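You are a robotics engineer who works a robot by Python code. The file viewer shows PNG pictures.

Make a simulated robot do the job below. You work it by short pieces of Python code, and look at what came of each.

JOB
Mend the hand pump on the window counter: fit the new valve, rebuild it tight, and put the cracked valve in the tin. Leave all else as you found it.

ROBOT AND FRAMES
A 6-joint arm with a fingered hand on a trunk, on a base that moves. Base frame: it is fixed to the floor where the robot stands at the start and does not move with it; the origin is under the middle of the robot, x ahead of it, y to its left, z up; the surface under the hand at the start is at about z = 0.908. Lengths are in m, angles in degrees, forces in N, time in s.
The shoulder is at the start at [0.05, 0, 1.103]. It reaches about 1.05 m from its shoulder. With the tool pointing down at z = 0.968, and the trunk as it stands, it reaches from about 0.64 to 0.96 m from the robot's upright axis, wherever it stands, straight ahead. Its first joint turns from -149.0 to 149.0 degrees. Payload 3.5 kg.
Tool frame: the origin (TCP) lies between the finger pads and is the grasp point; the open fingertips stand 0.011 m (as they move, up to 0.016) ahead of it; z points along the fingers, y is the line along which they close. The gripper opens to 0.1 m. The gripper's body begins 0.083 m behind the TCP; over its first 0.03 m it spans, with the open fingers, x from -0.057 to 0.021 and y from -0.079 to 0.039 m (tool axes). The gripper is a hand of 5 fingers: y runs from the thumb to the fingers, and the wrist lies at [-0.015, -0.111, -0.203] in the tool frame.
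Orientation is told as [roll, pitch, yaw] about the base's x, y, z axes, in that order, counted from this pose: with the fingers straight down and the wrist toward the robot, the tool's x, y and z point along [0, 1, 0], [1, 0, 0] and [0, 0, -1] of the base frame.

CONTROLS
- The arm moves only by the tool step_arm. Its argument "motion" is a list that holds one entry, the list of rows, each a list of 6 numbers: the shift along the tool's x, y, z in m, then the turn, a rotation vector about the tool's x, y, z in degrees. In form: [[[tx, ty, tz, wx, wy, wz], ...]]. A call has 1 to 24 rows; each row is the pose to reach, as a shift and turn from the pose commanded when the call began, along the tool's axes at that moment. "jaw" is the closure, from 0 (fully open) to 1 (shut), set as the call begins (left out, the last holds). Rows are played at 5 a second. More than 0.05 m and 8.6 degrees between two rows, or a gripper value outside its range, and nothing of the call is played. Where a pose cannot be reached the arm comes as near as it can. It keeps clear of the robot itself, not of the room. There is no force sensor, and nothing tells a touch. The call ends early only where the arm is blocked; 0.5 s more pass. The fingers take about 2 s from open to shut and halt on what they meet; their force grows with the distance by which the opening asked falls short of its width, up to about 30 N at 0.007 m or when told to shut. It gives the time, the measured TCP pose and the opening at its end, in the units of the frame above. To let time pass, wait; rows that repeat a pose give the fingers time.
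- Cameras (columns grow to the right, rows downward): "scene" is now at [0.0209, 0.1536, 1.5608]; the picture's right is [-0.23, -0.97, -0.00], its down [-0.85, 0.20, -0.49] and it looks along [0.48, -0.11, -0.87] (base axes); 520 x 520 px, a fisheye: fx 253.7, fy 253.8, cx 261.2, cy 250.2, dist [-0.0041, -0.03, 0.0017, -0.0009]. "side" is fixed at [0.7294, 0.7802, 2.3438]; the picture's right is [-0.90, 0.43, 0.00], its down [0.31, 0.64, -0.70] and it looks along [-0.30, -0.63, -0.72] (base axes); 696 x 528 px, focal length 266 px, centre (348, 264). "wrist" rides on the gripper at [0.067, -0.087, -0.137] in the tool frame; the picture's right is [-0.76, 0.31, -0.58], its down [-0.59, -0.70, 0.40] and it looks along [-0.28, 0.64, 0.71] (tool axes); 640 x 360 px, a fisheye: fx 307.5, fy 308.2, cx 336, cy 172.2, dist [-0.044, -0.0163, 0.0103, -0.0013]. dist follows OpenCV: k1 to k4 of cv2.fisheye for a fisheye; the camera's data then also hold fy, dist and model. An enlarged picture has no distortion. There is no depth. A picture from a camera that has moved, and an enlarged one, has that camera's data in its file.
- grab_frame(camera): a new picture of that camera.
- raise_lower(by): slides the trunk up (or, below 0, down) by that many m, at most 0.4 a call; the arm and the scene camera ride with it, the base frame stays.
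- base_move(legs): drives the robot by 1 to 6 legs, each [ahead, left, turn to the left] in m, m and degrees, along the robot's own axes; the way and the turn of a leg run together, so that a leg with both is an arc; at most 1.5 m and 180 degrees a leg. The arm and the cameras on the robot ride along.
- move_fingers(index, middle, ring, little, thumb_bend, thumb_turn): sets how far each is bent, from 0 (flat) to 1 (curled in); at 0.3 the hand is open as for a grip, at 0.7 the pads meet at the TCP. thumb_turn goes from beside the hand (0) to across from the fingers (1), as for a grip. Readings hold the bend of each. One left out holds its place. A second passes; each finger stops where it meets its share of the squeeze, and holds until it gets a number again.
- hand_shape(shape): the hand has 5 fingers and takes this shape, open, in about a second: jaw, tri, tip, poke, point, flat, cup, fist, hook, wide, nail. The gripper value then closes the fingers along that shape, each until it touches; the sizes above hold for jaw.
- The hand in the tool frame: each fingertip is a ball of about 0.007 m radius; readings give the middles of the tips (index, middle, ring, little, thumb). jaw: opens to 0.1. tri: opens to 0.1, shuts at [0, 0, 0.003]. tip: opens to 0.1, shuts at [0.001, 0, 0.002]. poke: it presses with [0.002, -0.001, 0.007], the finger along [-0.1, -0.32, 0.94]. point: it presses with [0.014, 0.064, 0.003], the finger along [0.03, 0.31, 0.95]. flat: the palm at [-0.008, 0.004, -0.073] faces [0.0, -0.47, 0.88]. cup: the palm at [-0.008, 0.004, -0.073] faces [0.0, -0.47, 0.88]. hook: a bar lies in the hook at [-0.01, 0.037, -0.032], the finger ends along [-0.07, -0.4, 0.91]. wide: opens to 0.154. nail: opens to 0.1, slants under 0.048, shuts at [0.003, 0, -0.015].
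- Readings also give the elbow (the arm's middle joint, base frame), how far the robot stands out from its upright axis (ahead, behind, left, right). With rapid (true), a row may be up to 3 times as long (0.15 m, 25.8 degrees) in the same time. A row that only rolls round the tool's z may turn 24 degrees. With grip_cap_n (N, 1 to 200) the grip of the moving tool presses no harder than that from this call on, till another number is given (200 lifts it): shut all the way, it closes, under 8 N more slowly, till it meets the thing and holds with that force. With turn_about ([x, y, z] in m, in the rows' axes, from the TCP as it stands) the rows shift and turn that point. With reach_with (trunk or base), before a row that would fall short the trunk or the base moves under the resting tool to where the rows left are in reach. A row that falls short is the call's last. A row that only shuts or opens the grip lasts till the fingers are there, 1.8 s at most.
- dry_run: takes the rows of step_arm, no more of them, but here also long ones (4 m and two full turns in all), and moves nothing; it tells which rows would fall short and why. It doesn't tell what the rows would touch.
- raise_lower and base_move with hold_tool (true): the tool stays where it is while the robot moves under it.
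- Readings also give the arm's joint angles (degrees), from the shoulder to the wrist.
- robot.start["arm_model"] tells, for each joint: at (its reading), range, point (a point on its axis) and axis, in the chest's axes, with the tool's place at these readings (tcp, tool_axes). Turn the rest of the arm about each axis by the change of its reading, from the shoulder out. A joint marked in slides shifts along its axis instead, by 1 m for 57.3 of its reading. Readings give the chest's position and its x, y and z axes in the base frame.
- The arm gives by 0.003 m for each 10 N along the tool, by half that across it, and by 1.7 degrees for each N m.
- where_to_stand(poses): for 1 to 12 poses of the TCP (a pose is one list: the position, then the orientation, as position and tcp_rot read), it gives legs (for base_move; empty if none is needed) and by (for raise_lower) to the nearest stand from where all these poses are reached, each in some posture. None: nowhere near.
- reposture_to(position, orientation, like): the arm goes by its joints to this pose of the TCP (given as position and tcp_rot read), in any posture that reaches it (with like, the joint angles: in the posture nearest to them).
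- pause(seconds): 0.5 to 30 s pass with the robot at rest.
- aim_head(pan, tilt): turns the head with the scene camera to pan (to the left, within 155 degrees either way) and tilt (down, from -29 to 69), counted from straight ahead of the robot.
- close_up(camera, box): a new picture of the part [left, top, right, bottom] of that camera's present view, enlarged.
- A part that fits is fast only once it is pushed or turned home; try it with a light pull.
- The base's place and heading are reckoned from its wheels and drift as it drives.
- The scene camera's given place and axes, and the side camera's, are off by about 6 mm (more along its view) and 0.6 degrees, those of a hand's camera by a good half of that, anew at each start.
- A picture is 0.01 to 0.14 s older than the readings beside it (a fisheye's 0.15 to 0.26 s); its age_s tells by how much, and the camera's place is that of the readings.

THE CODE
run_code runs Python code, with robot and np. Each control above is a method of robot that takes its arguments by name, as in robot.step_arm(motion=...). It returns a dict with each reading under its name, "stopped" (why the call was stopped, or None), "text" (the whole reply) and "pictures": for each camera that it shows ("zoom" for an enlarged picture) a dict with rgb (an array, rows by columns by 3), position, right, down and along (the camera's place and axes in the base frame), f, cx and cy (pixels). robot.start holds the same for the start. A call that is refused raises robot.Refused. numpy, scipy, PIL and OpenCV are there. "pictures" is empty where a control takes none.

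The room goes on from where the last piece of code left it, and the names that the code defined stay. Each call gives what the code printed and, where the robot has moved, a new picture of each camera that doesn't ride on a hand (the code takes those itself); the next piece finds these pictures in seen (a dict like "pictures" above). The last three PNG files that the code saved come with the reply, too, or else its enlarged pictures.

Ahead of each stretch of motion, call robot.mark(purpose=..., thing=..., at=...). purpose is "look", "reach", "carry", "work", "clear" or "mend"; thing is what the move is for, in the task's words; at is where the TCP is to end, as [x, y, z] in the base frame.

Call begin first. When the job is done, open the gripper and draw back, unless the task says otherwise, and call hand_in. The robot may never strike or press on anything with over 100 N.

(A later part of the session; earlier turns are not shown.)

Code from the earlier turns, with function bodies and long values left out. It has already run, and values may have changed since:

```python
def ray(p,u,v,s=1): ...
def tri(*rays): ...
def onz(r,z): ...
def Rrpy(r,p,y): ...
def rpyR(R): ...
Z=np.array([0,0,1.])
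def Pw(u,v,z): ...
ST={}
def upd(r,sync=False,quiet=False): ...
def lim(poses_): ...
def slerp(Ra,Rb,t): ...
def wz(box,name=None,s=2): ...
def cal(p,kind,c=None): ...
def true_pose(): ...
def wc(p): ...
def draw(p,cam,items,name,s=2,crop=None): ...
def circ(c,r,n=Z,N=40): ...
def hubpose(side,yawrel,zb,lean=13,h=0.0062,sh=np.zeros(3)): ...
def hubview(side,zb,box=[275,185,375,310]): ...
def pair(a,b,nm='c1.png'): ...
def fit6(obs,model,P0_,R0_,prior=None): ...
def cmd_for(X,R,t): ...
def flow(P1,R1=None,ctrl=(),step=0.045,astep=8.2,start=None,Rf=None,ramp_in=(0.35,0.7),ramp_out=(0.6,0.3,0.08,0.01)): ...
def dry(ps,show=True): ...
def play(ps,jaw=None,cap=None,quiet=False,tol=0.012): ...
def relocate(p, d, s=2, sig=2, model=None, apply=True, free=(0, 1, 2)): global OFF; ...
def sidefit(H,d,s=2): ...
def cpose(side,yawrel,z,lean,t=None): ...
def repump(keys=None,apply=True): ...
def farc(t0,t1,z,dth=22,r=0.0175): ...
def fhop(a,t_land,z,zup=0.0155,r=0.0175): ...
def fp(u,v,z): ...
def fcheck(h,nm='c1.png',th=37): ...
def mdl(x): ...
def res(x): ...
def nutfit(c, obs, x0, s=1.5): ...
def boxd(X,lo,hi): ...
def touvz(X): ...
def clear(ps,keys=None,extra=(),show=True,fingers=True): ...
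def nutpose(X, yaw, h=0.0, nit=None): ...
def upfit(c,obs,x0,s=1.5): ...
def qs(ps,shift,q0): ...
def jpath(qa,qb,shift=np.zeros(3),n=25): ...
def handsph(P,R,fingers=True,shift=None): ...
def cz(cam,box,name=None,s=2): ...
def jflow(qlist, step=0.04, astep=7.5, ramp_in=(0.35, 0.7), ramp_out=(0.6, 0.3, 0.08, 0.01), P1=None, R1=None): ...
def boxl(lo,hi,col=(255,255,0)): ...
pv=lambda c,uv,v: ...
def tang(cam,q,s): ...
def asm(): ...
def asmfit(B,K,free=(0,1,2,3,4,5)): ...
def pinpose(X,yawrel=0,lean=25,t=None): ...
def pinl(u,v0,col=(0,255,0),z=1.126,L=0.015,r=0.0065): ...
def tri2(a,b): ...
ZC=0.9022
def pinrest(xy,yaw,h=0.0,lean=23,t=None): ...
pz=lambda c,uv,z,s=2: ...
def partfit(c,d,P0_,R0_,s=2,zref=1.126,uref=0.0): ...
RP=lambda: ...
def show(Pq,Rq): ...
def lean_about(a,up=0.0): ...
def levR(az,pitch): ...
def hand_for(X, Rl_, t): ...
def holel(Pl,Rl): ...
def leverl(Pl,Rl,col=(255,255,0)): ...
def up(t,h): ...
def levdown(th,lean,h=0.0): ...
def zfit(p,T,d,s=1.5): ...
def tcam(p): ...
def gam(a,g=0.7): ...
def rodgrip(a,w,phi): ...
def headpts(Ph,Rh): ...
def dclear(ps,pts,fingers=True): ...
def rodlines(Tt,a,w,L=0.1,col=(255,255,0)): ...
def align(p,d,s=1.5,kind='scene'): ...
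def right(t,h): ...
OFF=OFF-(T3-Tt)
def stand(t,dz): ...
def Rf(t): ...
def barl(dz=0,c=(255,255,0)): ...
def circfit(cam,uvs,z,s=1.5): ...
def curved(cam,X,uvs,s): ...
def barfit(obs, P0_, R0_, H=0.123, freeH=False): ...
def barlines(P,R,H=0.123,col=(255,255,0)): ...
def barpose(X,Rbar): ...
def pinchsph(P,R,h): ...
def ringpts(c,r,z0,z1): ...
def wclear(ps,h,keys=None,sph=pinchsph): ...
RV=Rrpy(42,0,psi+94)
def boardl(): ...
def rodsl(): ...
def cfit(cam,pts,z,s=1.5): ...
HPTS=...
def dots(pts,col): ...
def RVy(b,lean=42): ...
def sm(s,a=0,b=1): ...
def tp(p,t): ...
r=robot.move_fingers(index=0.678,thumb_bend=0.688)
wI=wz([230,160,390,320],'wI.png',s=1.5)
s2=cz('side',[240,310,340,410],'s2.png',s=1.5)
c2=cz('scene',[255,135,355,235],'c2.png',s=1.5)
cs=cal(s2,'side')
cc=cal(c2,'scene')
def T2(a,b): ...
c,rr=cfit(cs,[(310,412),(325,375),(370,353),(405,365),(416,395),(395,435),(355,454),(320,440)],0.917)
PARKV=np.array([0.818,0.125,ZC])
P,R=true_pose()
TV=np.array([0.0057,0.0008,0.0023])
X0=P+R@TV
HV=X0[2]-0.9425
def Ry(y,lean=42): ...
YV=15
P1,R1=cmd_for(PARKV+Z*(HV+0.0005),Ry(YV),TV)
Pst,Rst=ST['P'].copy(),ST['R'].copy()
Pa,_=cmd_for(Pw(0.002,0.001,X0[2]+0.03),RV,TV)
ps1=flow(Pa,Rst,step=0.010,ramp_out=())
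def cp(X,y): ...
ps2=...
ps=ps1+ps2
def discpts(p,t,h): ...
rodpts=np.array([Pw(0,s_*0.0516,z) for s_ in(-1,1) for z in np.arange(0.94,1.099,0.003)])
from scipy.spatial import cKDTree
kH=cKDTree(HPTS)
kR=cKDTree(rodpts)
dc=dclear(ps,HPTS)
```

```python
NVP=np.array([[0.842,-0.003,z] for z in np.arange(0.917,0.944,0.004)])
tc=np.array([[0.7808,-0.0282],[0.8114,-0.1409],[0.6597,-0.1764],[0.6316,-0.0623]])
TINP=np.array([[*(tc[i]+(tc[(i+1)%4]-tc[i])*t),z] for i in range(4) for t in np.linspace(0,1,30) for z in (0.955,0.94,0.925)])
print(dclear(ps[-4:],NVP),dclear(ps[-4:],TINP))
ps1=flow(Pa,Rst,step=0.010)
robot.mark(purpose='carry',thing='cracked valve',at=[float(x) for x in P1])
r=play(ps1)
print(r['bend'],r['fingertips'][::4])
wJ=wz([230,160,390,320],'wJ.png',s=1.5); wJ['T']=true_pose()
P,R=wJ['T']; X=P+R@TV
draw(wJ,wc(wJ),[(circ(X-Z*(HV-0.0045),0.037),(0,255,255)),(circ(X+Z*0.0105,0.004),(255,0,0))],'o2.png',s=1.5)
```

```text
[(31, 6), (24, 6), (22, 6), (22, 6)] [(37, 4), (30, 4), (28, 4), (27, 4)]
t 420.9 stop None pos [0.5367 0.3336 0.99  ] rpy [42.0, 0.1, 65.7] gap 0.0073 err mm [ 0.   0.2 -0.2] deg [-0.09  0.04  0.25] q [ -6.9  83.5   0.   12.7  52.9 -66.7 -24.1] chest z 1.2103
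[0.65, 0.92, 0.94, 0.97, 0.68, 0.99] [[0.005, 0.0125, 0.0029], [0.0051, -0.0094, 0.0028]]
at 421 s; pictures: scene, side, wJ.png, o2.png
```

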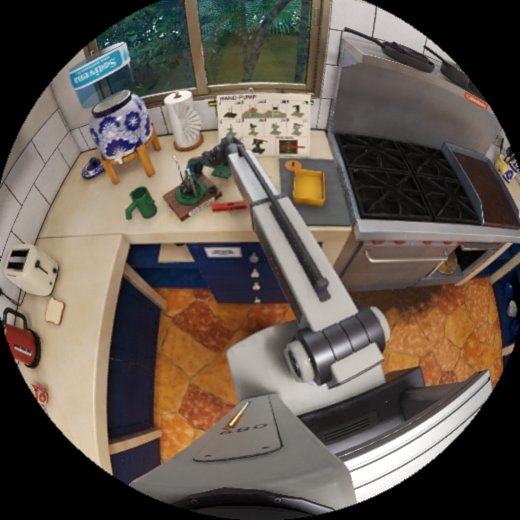

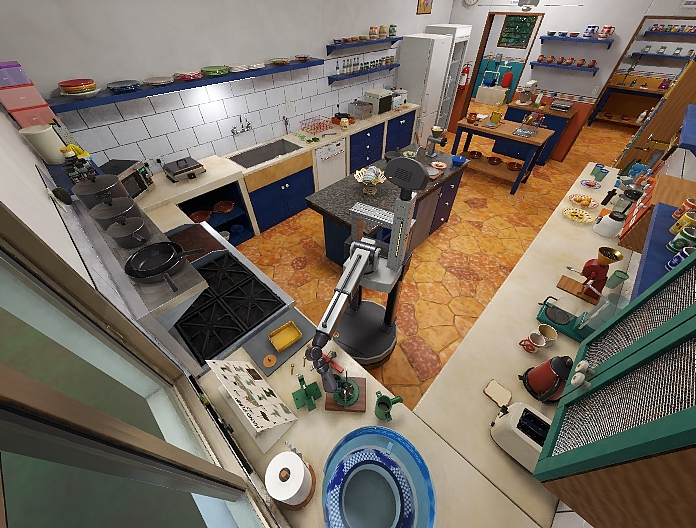

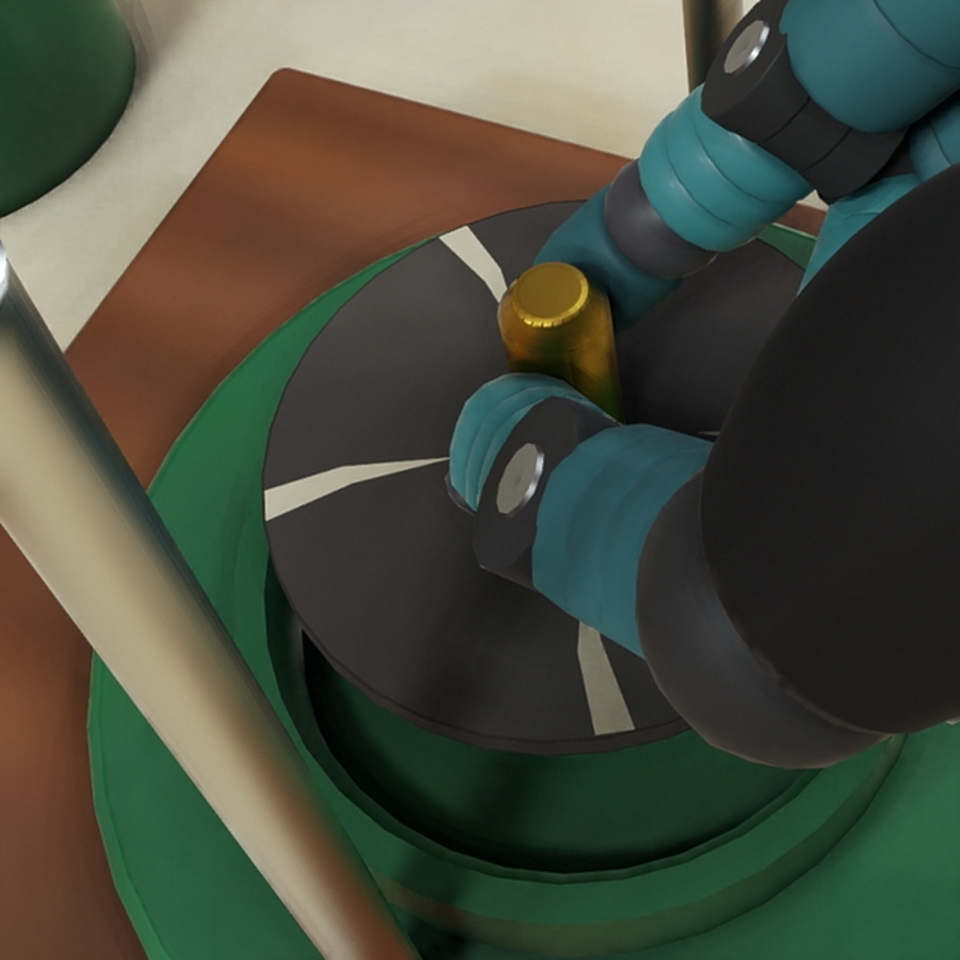

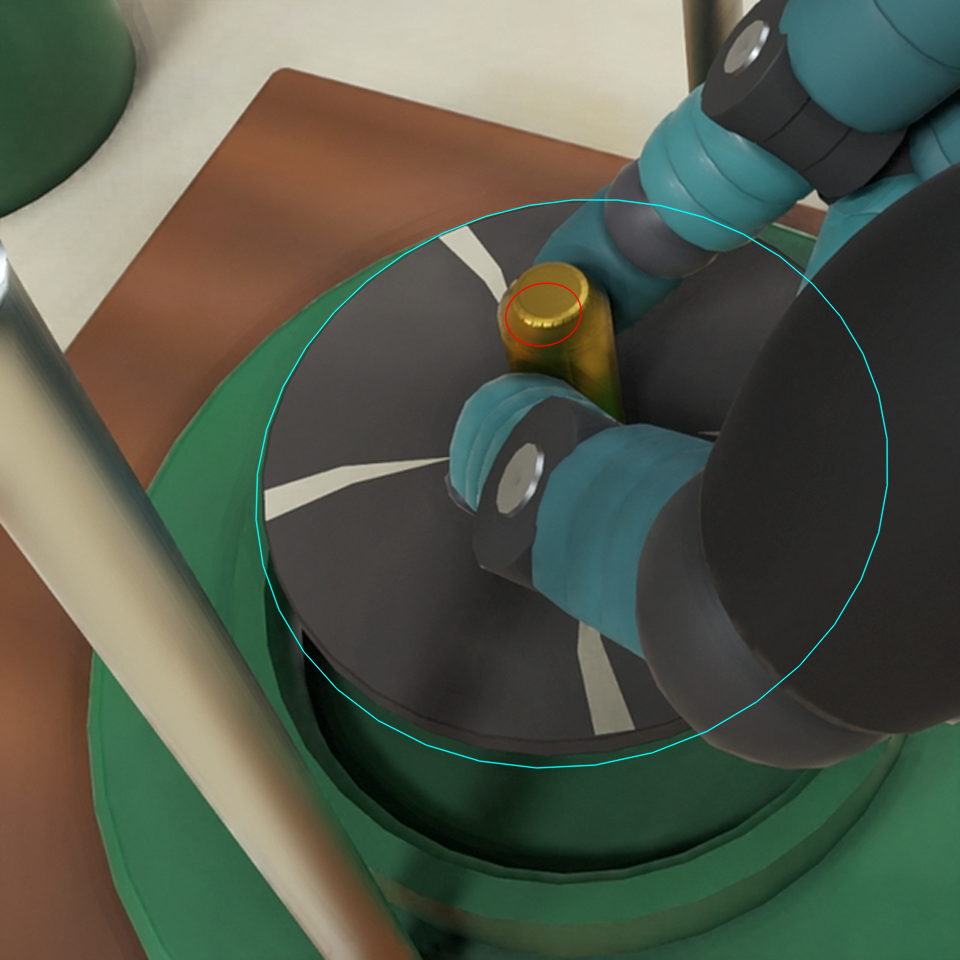

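```python
ps2=flow(P1,R1,ctrl=[cp(Pw(0.01,0,1.06),65),cp(Pw(0.10,0.0,1.075),55),cp([0.66,0.17,1.07],35),cp([0.80,0.12,1.06],YV),cp(PARKV+Z*0.09,YV)],step=0.035,Rf=lambda s:slerp(Rst,R1,sm(s,0.15,0.7)))
r=play(ps2)
print(r['bend'],r['fingertips'][::4])
wK=wz([230,160,390,320],'wK.png',s=1.5); wK['T']=true_pose()
s2=cz('side',[260,335,320,395],'s2.png',s=1.5)
c2=cz('scene',[255,135,315,195],'c2.png',s=1.5)
```

```text
t 425.2 stop None pos [0.8186 0.1201 0.9186] rpy [42.0, 0.1, 15.3] gap 0.0072 err mm [-0.   2.2 -1.8] deg [-0.03  0.1   0.3 ] q [ 14.3  77.7   0.   12.9  47.1 -40.8  -6.7] chest z 1.2092
[0.66, 0.92, 0.94, 0.97, 0.68, 0.99] [[0.005, 0.0125, 0.0029], [0.0051, -0.0094, 0.0028]]
at 425 s; pictures: scene, side, wK.png, s2.png, c2.png
```

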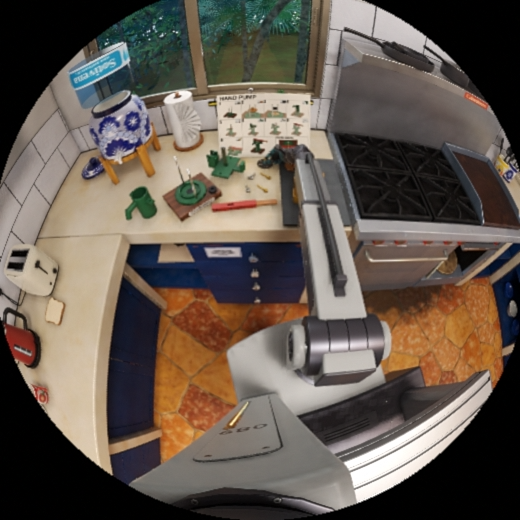

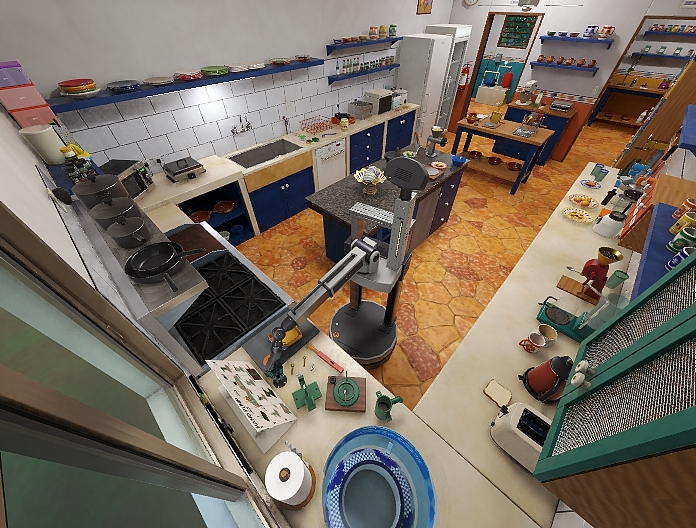

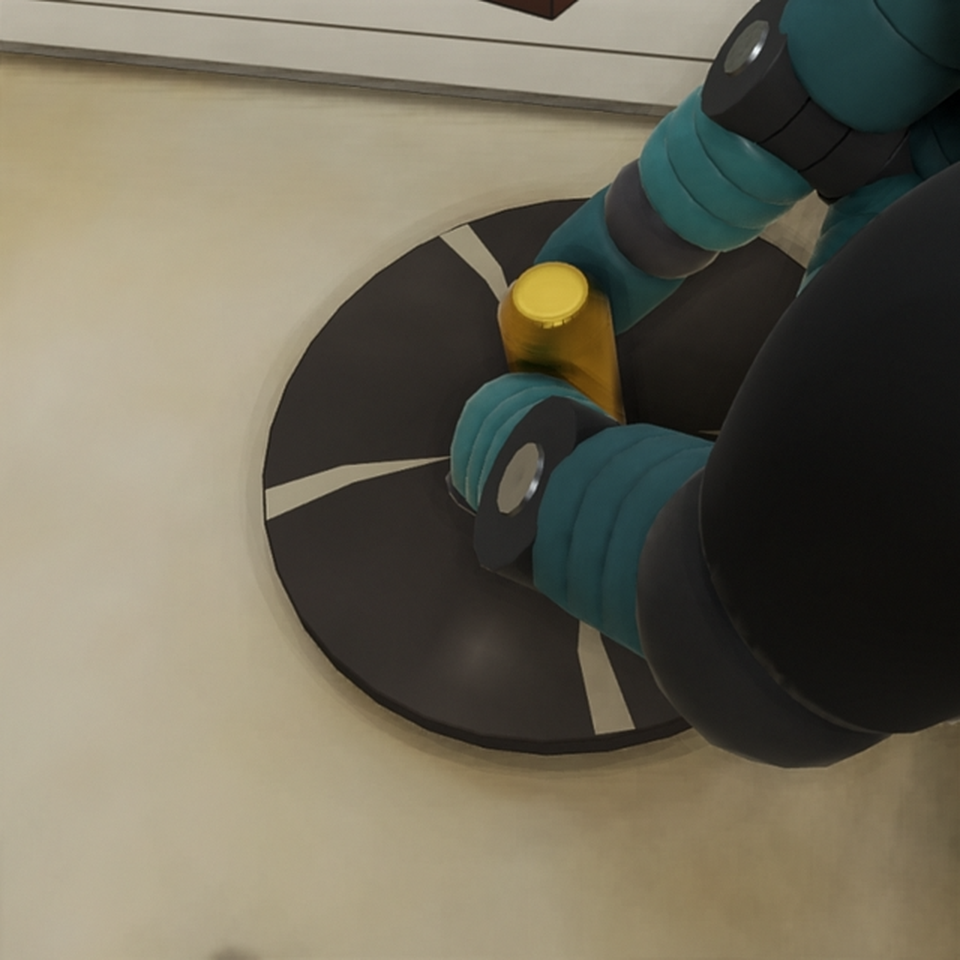

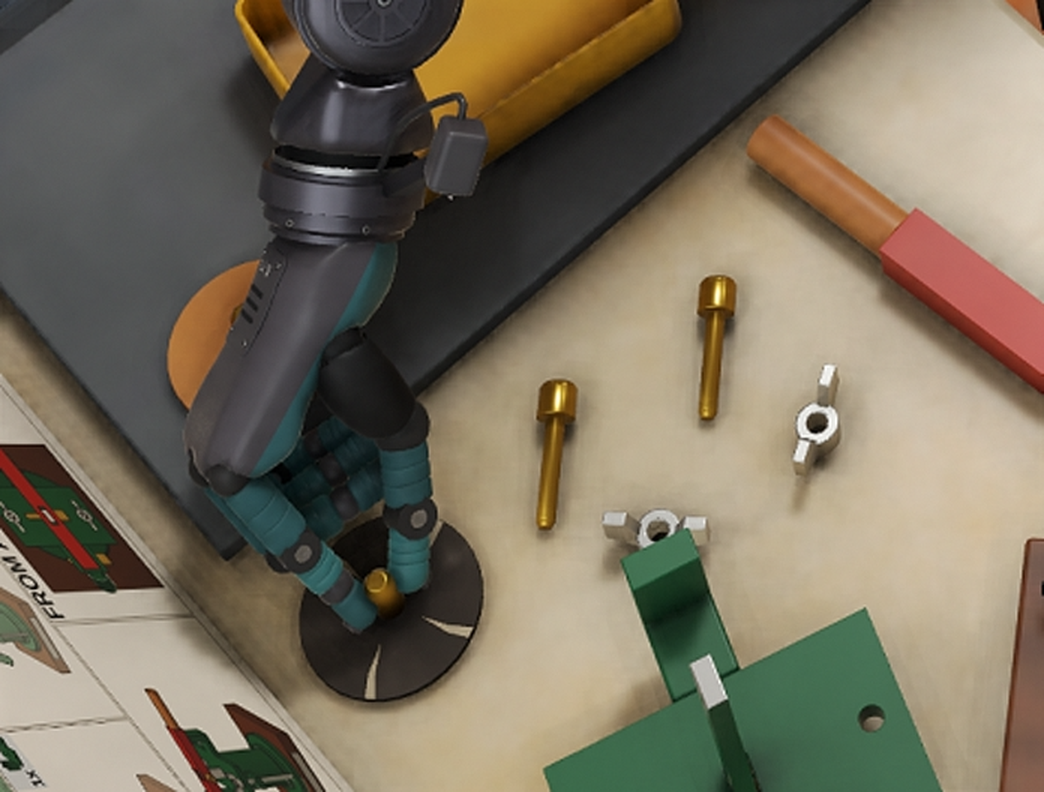

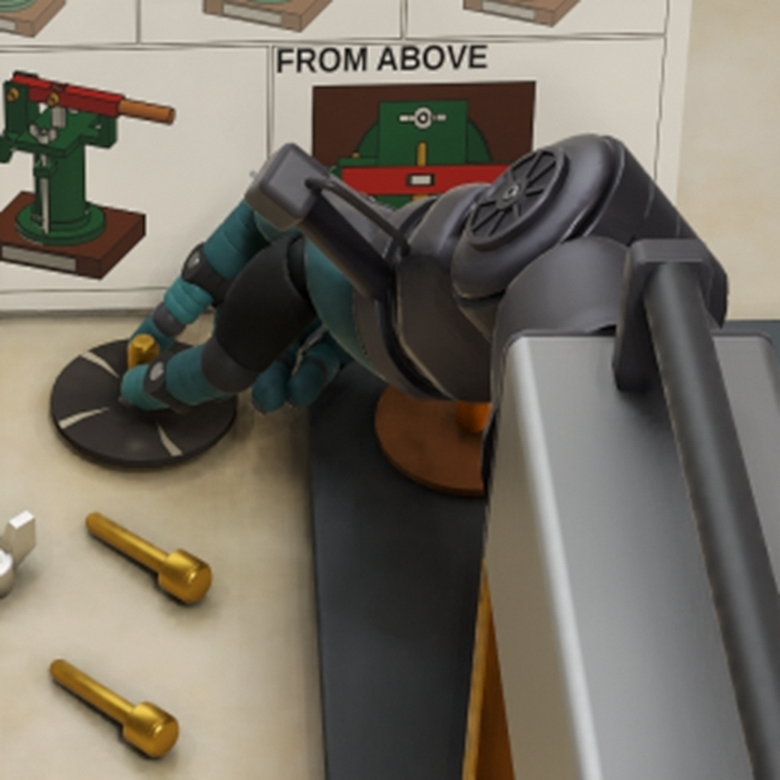

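```python
robot.mark(purpose='clear',thing='cracked valve',at=[float(x) for x in ST['P']])
r=robot.move_fingers(index=0.585,thumb_bend=0.60); upd(r)
VPARK=(ST['P'].copy(),ST['R'].copy(),OFF.copy())
print(r['bend'],r['fingertips'][::4])
wVP=wz([230,160,390,320],'wVP.png',s=1.5); wVP['T']=true_pose()
def pinchclear(ps,h,pts):
    k=cKDTree(pts); out=[]
    for P,R in ps:
        X,r_=pinchsph(P+OFF,R,h); d=k.query(X)[0]-r_; out.append((round(d.min()*1000),int(d.argmin())))
    return out
XN=np.array([0.842,-0.003,0.9335])
for y in (0,15,25,35,45):
    Pq,Rq=cmd_for(XN,Ry(y),TV)
    print(y,pinchclear([(Pq,Rq)],0.022,TINP),dclear([(Pq,Rq)],TINP),lim([(Pq,Rq)]))
```

```text
t 426.4 stop None pos [0.8186 0.12   0.9187] rpy [42.0, 0.1, 15.3] gap 0.0286 err mm [-0.   2.1 -1.7] deg [-0.03  0.1   0.3 ] q [ 14.4  77.7   0.   12.9  47.1 -40.8  -6.7] chest z 1.2092
[0.57, 0.92, 0.94, 0.97, 0.6, 0.97] [[0.0061, 0.0225, 0.0038], [0.0061, -0.0208, 0.0034]]
0 [(11, 7)] [(11, 7)] ([], array([ 22.7,  77.8,   0. ,  10. ,  42.6, -35.9,   1. ]), array([ 22.7,  77.8,   0. ,  10. ,  42.6, -35.9,   1. ]))
15 [(16, 7)] [(16, 7)] ([], array([ 25.4,  78.4,   0. ,  12.1,  51.4, -49.2, -15.8]), array([ 25.4,  78.4,   0. ,  12.1,  51.4, -49.2, -15.8]))
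25 [(22, 7)] [(22, 13)] ([], array([ 26.6,  78.9,   0. ,  13.8,  53.9, -58.2, -23.6]), array([ 26.6,  78.9,   0. ,  13.8,  53.9, -58.2, -23.6]))
35 [(29, 21)] [(27, 13)] ([], array([ 27.2,  79.4,   0. ,  15.6,  54.8, -66.9, -30. ]), array([ 27.2,  79.4,   0. ,  15.6,  54.8, -66.9, -30. ]))
45 [(34, 21)] [(32, 13)] ([], array([ 27.4,  79.8,   0. ,  17.5,  54.9, -75.4, -35.7]), array([ 27.4,  79.8,   0. ,  17.5,  54.9, -75.4, -35.7]))
at 426 s; pictures: scene, side, wVP.png
```

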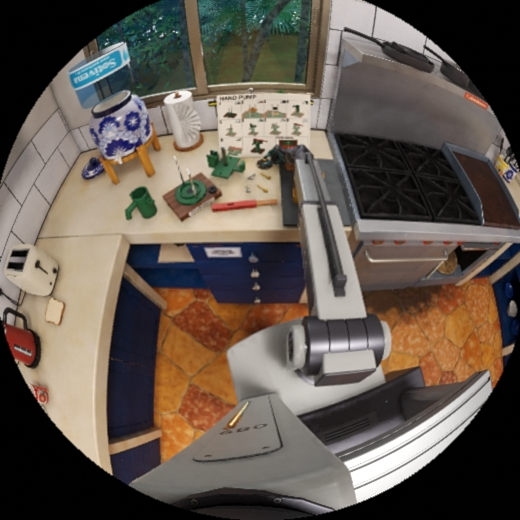

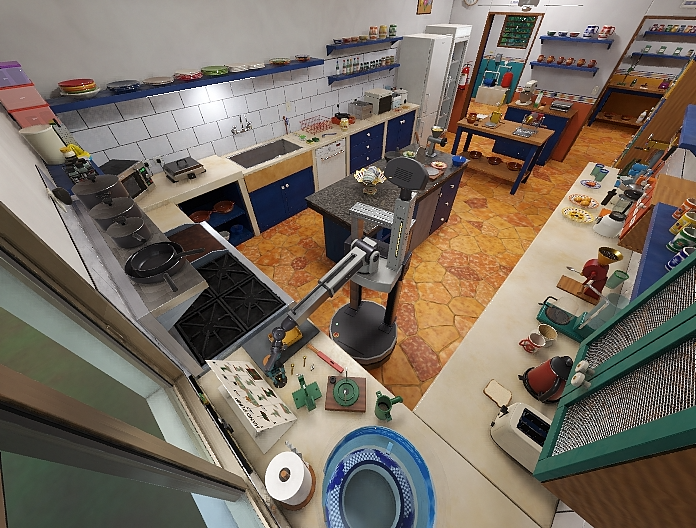

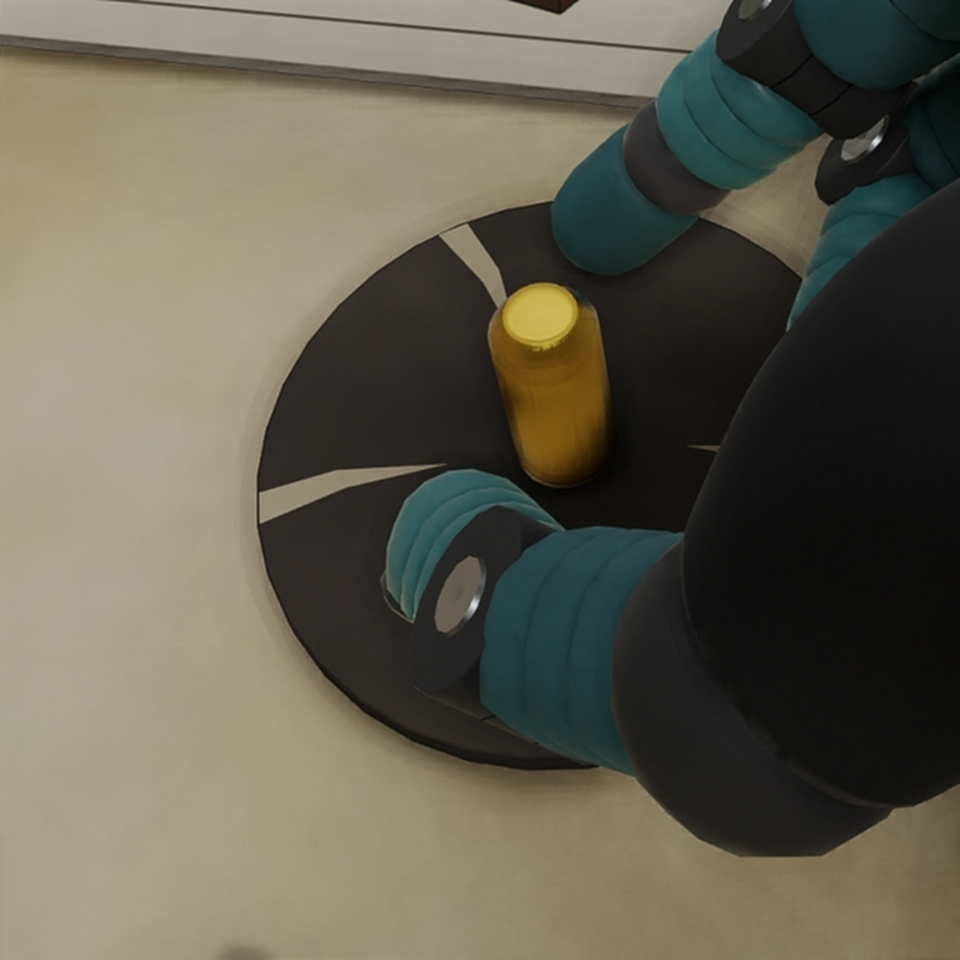

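```python
YN=27
Pst,Rst=ST['P'].copy(),ST['R'].copy()
PN,RN=cmd_for(XN,Ry(YN),TV)
ps=flow(PN+Z*0.016,RN,ctrl=[Pst+Z*0.06,PN+Z*0.065],step=0.03)
print(pinchclear(ps,0.022,np.r_[TINP,NVP]))
robot.mark(purpose='reach',thing='new valve',at=[float(x) for x in PN])
r=play(ps)
wL=wz([230,160,390,320],'wL.png',s=1.5); wL['T']=true_pose()
P,R=wL['T']
draw(wL,wc(wL),[(circ(np.array([0.842,-0.003,0.917]),0.037),(0,255,255)),(circ(np.array([0.842,-0.003,0.943]),0.004),(255,0,0))],'o2.png',s=1.5)
```

```text
[(29, 6), (40, 6), (38, 28), (37, 28), (44, 27), (32, 20), (22, 15), (17, 15), (16, 15), (16, 15)]
t 428.5 stop None pos [ 0.8431 -0.0093  0.9442] rpy [42.2, -0.1, 27.3] gap 0.0281 err mm [-0.7  0.5 -2.2] deg [0.22 0.   0.3 ] q [ 26.6  80.1   0.   14.1  53.8 -60.7 -23.9] chest z 1.2092
at 429 s; pictures: scene, side, wL.png, o2.png
```

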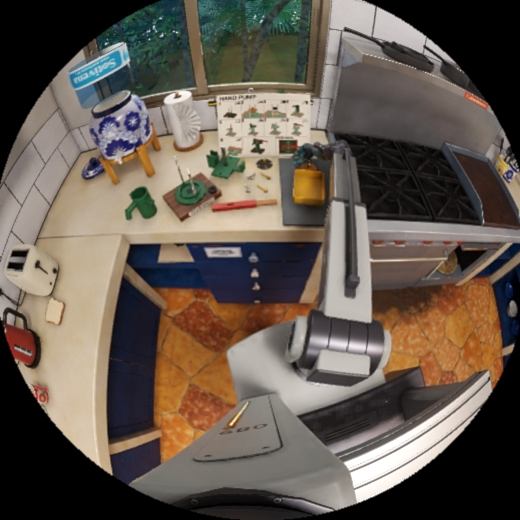

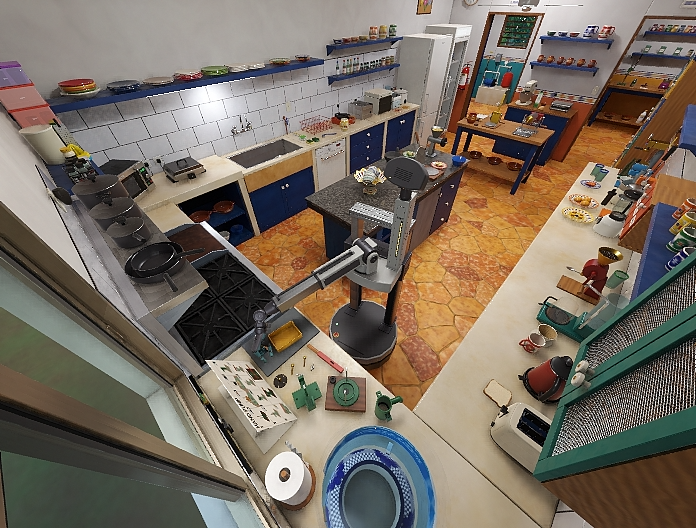

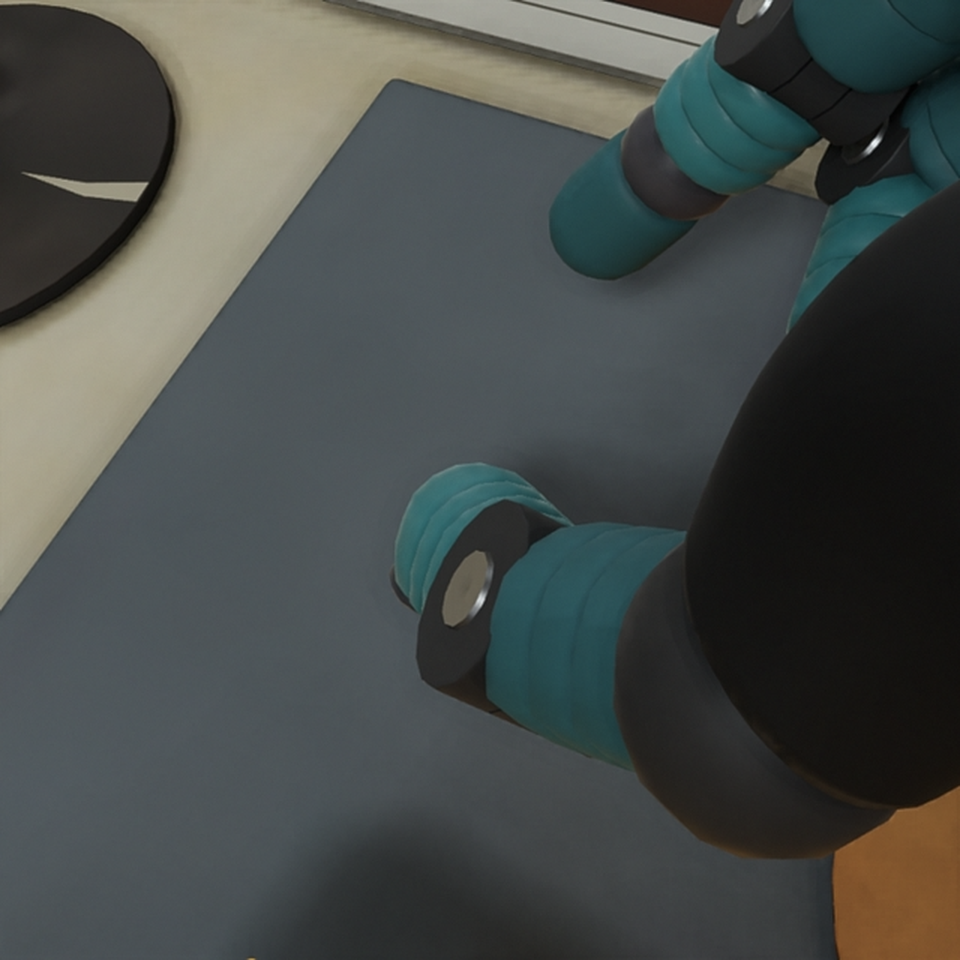

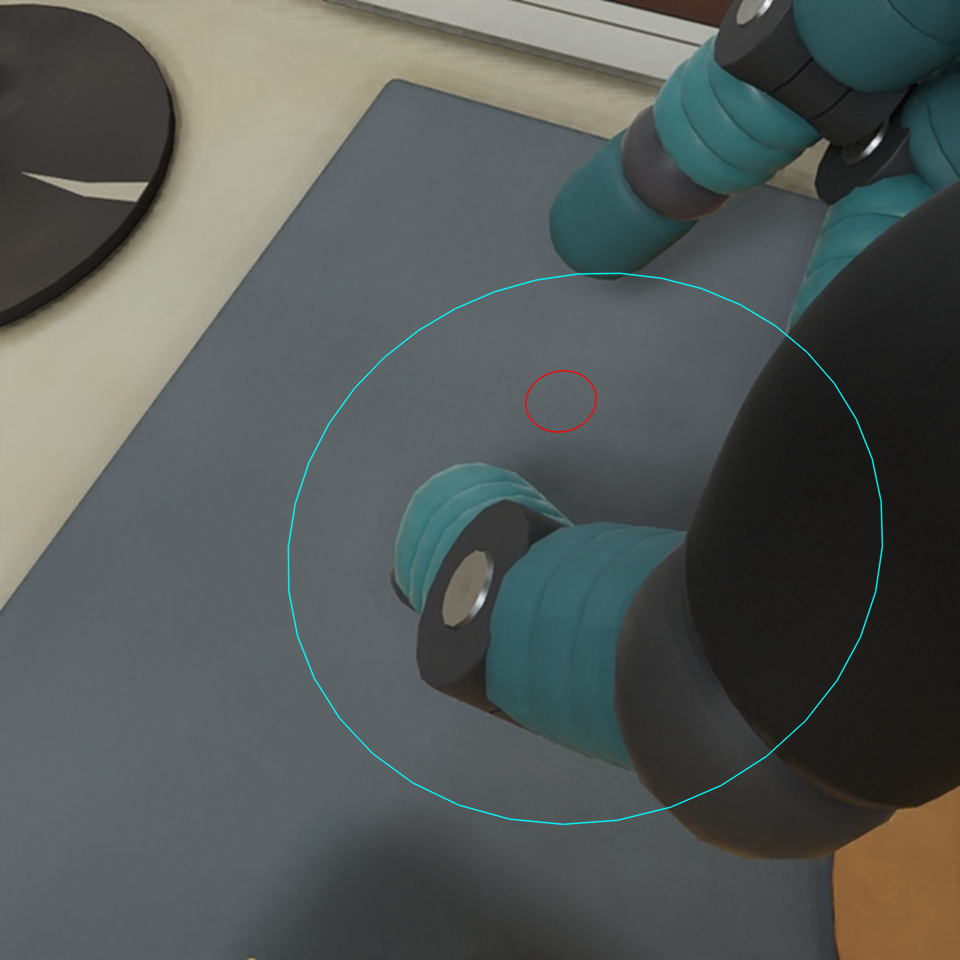

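```python
s2=cz('side',[235,315,305,385],'s2.png',s=1.5)
c2=cz('scene',[275,125,355,205],'c2.png',s=1.5)
wM=wz([250,180,430,360],'wM.png',s=1.5); wM['T']=true_pose()
```

```text
at 429 s; pictures: s2.png, c2.png, wM.png
```

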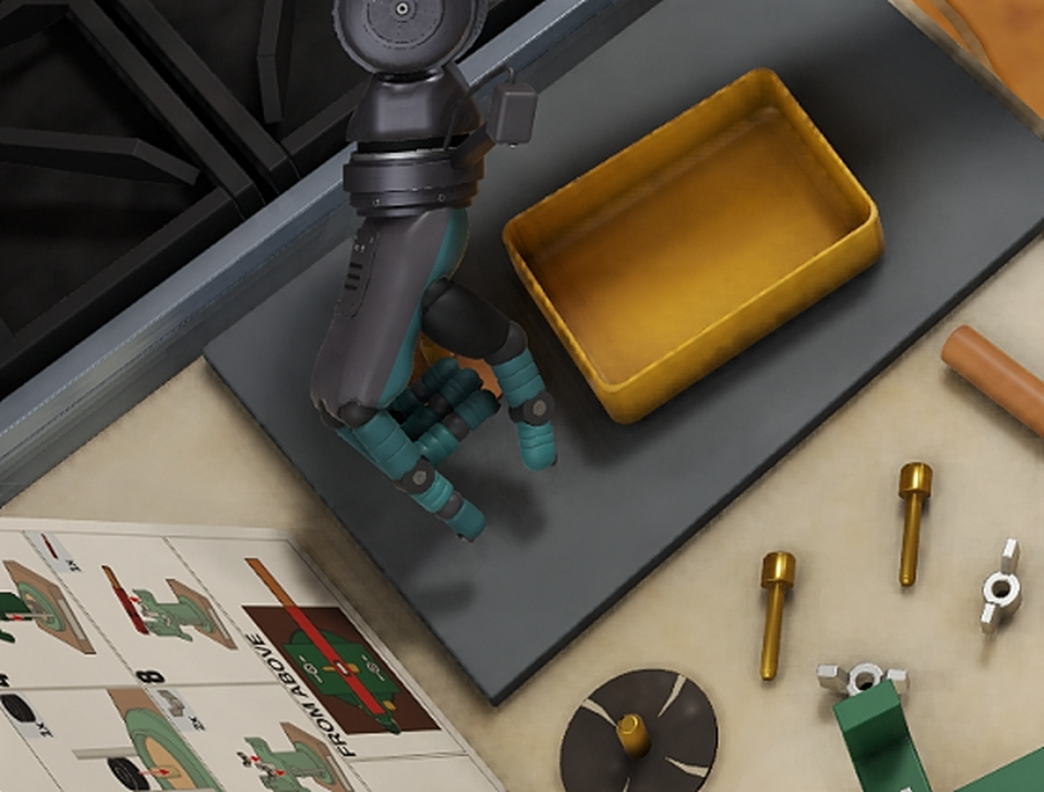

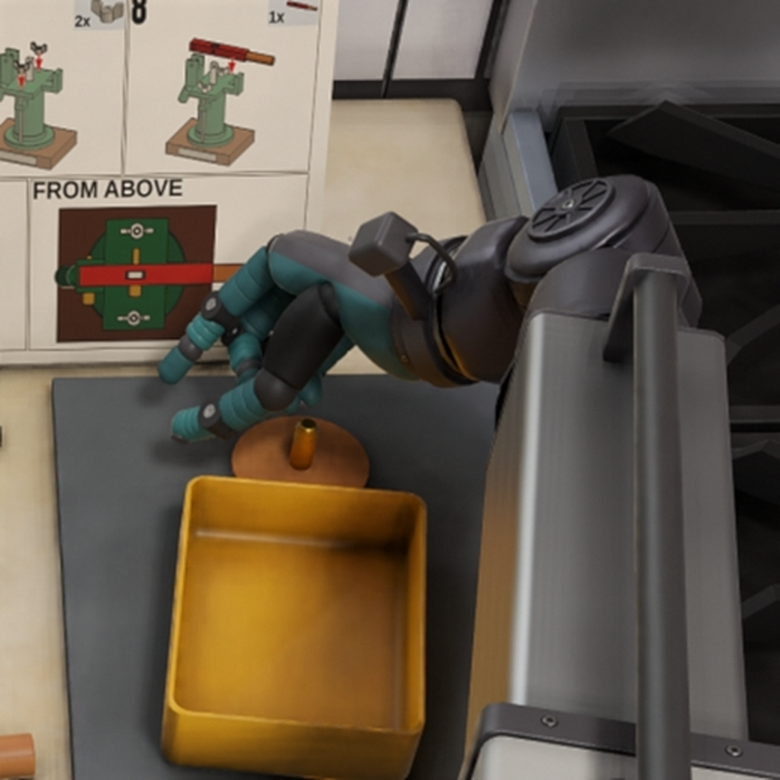

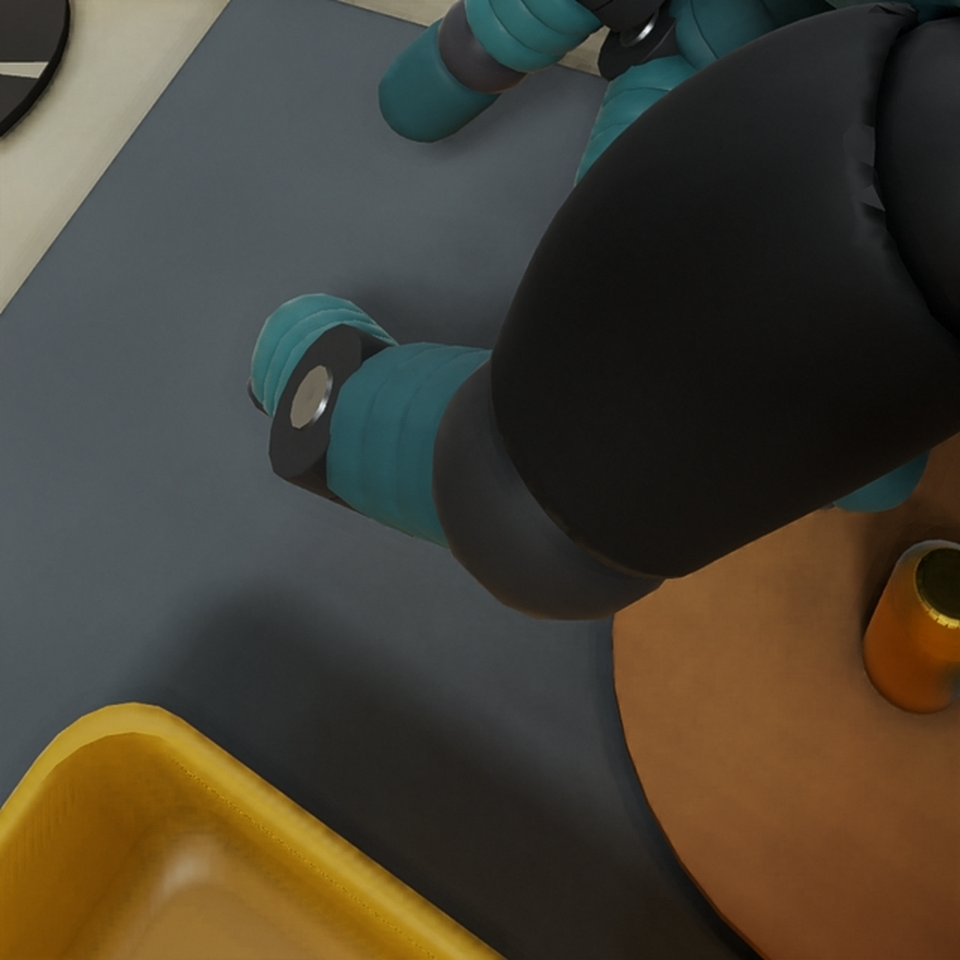

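```python
cs=cal(s2,'side'); cc=cal(c2,'scene')
X,e=tri(ray(cc,306,423,1.5),ray(wc(wM),952,582,1.5)); print(X,e)
print(onz(ray(wc(wM),952,582,1.5),0.943),onz(ray(wc(wM),920,665,1.5),0.917),onz(ray(cc,306,423,1.5),0.943),onz(ray(cc,301,463,1.5),0.917))
c,rr=cfit(wc(wM),[(613,625),(617,700),(635,775),(670,850),(720,920),(760,958)],0.917); print(c,rr)
c2_,rr=cfit(cc,[(232,462),(245,433),(275,418),(330,420),(360,442),(370,467)],0.917); print(c2_,rr)
def T2(a,b):
    X,e=tri(ray(cs,*a,1.5),ray(cc,*b,1.5)); return np.round(X,4),e
print('tin far-left',T2((612,392),(187,477)))
print('tin far-right',T2((502,230),(427,495)))
P,R=true_pose()
Xs,r_=pinchsph(P,R,0.022)
for i,(x,rr) in enumerate(zip(Xs,r_)): print(i,np.round(x,3),rr)
draw(c2,cc,[(circ(x,rr,n=cc['along'] if 'along' in cc else Z),(255,255,0)) for x,rr in zip(Xs,r_)],'o1.png',s=1.5)
draw(s2,cs,[(circ(x,rr,n=cs['along']),(255,255,0)) for x,rr in zip(Xs,r_)],'o2.png',s=1.5)
```

```text
[ 0.8521 -0.0764  0.9466] [0.0051, 0.0051]
[ 0.8546 -0.0813  0.943 ] [ 0.8545 -0.0827  0.917 ] [ 0.8554 -0.0708  0.943 ] [ 0.8551 -0.0725  0.917 ]
[ 0.8537 -0.0825  0.917 ] 0.03724321057083938
[ 0.8556 -0.0726  0.917 ] 0.03663041137129118
tin far-left (array([ 0.7824, -0.0261,  0.9545]), [0.0007, 0.0007])
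tin far-right (array([ 0.8116, -0.1413,  0.9528]), [0.0027, 0.0027])
0 [ 0.811 -0.189  1.089] 0.05
1 [ 0.785 -0.085  1.094] 0.03
2 [ 0.794 -0.12   1.093] 0.025
3 [ 0.831 -0.148  1.057] 0.04
4 [ 0.852 -0.112  1.029] 0.042
5 [ 0.884 -0.065  1.02 ] 0.026
6 [ 0.895 -0.087  0.999] 0.026
7 [ 0.827 -0.073  1.003] 0.022
8 [ 0.763 -0.196  1.097] 0.045
9 [ 0.714 -0.204  1.105] 0.045
10 [ 0.665 -0.211  1.114] 0.055
11 [ 0.616 -0.218  1.122] 0.055
12 [ 0.567 -0.225  1.13 ] 0.055
13 [ 0.519 -0.232  1.139] 0.055
14 [ 0.47  -0.239  1.147] 0.055
15 [0.861 0.007 0.949] 0.007
16 [ 0.869 -0.001  0.962] 0.008
17 [ 0.881 -0.011  0.978] 0.011
18 [ 0.885 -0.023  0.992] 0.011
19 [ 0.889 -0.036  1.007] 0.012
20 [ 0.822 -0.013  0.949] 0.007
21 [ 0.82  -0.032  0.966] 0.011
22 [ 0.825 -0.053  0.987] 0.013
23 [ 0.843 -0.04   0.964] 0.007
24 [ 0.846 -0.057  0.962] 0.007
25 [ 0.854 -0.067  0.961] 0.007
26 [ 0.876 -0.028  0.966] 0.011
27 [ 0.881 -0.042  0.959] 0.011
28 [ 0.884 -0.061  0.957] 0.011
29 [ 0.901 -0.077  0.977] 0.013
at 429 s; pictures: o1.png, o2.png
```

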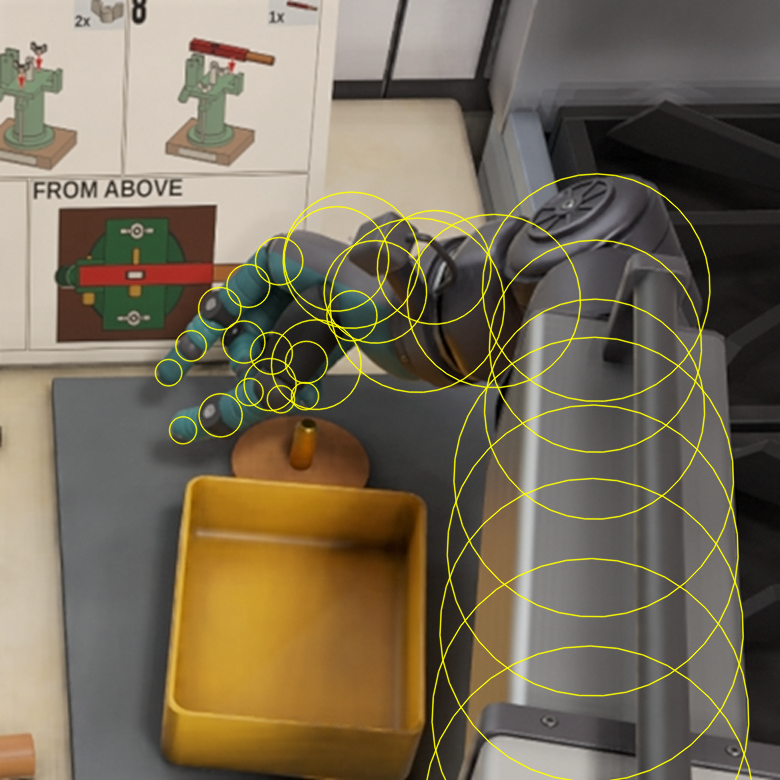

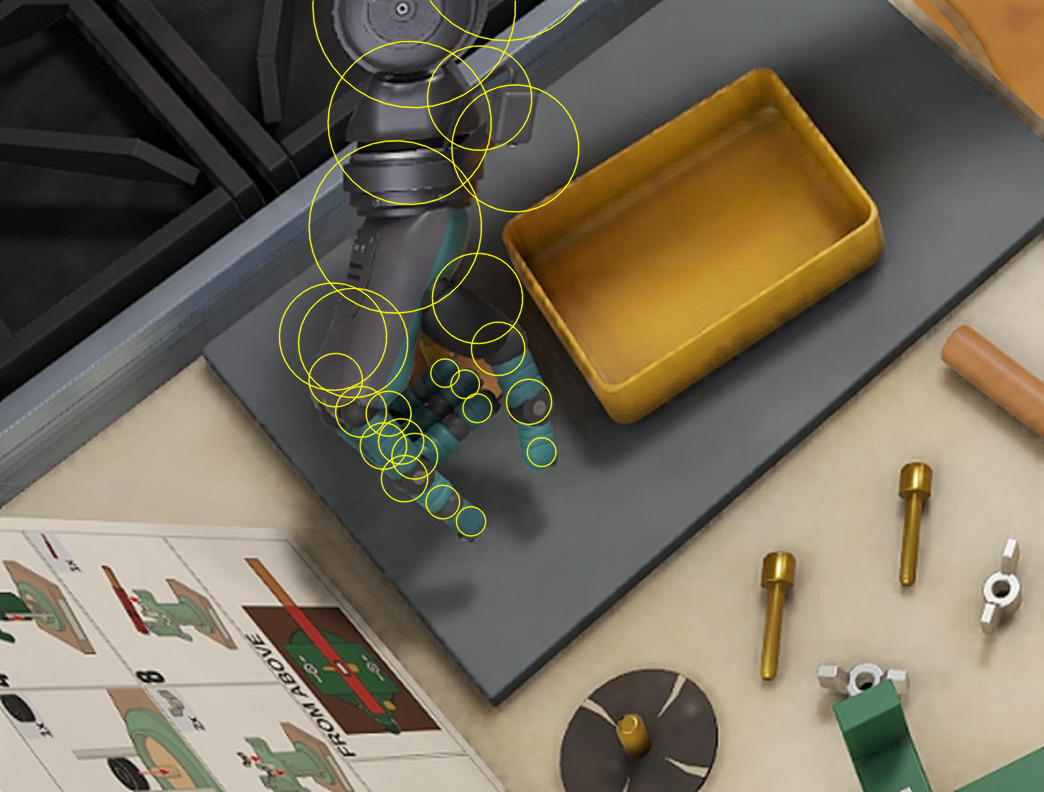

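```python
for p in ps: print(np.round(p[0]+OFF+p[1]@TV,4))
XN=np.array([0.8545,-0.079,0.9335])
PN,RN=cmd_for(XN,Ry(YN),TV)
Pst=ST['P'].copy()
psa=flow(Pst+Z*0.035,RN,step=0.015,ramp_out=(0.6,0.3))
psb=flow(PN+Z*0.022,RN,ctrl=[Pst+Z*0.05+np.array([0.004,-0.025,0]),PN+Z*0.065],step=0.018,start=psa[-1],ramp_in=(0.5,))
NVP2=np.array([[0.8545,-0.079,z] for z in np.arange(0.917,0.946,0.004)])
print(pinchclear(psa+psb,0.022,NVP2)); print(pinchclear(psa+psb+[(PN,RN)],0.022,TINP)); print(lim(psa+psb))
robot.mark(purpose='mend',thing='new valve',at=[float(x) for x in PN])
r=play(psa+psb)
wL=wz([230,160,390,320],'wL.png',s=1.5); wL['T']=true_pose()
draw(wL,wc(wL),[(circ(np.array([*XN[:2],0.917]),0.037),(0,255,255)),(circ(np.array([*XN[:2],0.943]),0.004),(255,0,0))],'o2.png',s=1.5)
```

```text
[0.8182 0.1238 0.9333]
[0.8198 0.1146 0.9507]
[0.824  0.0924 0.9675]
[0.8291 0.066  0.9765]
[0.8344 0.0382 0.9787]
[0.8394 0.0113 0.9719]
[ 0.8416 -0.0006  0.9602]
[ 0.842  -0.0029  0.9521]
[ 0.842  -0.003   0.9498]
[ 0.842  -0.003   0.9495]
[(16, 25), (23, 25), (35, 25), (42, 25), (45, 25), (47, 25), (52, 25), (55, 20), (46, 20), (37, 20), (26, 15), (20, 15), (17, 15), (16, 15), (16, 15)]
[(28, 21), (32, 21), (40, 21), (43, 20), (45, 20), (46, 20), (48, 20), (47, 20), (45, 20), (39, 20), (32, 20), (26, 21), (23, 21), (22, 21), (22, 21), (18, 21)]
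([], array([ 26.7,  80.6,   0. ,  13.7,  52.4, -66.4, -27.3]), array([ 32.9,  83.7,   0. ,  14.3,  54.1, -60.8, -21.3]))
t 431.9 stop None pos [ 0.8573 -0.0845  0.9522] rpy [42.2, 0.0, 27.3] gap 0.0281 err mm [ 1.   1.3 -0.2] deg [0.18 0.09 0.3 ] q [ 32.7  80.7   0.   14.4  54.3 -65.9 -27.3] chest z 1.209
at 432 s; pictures: scene, side, wL.png, o2.png
```

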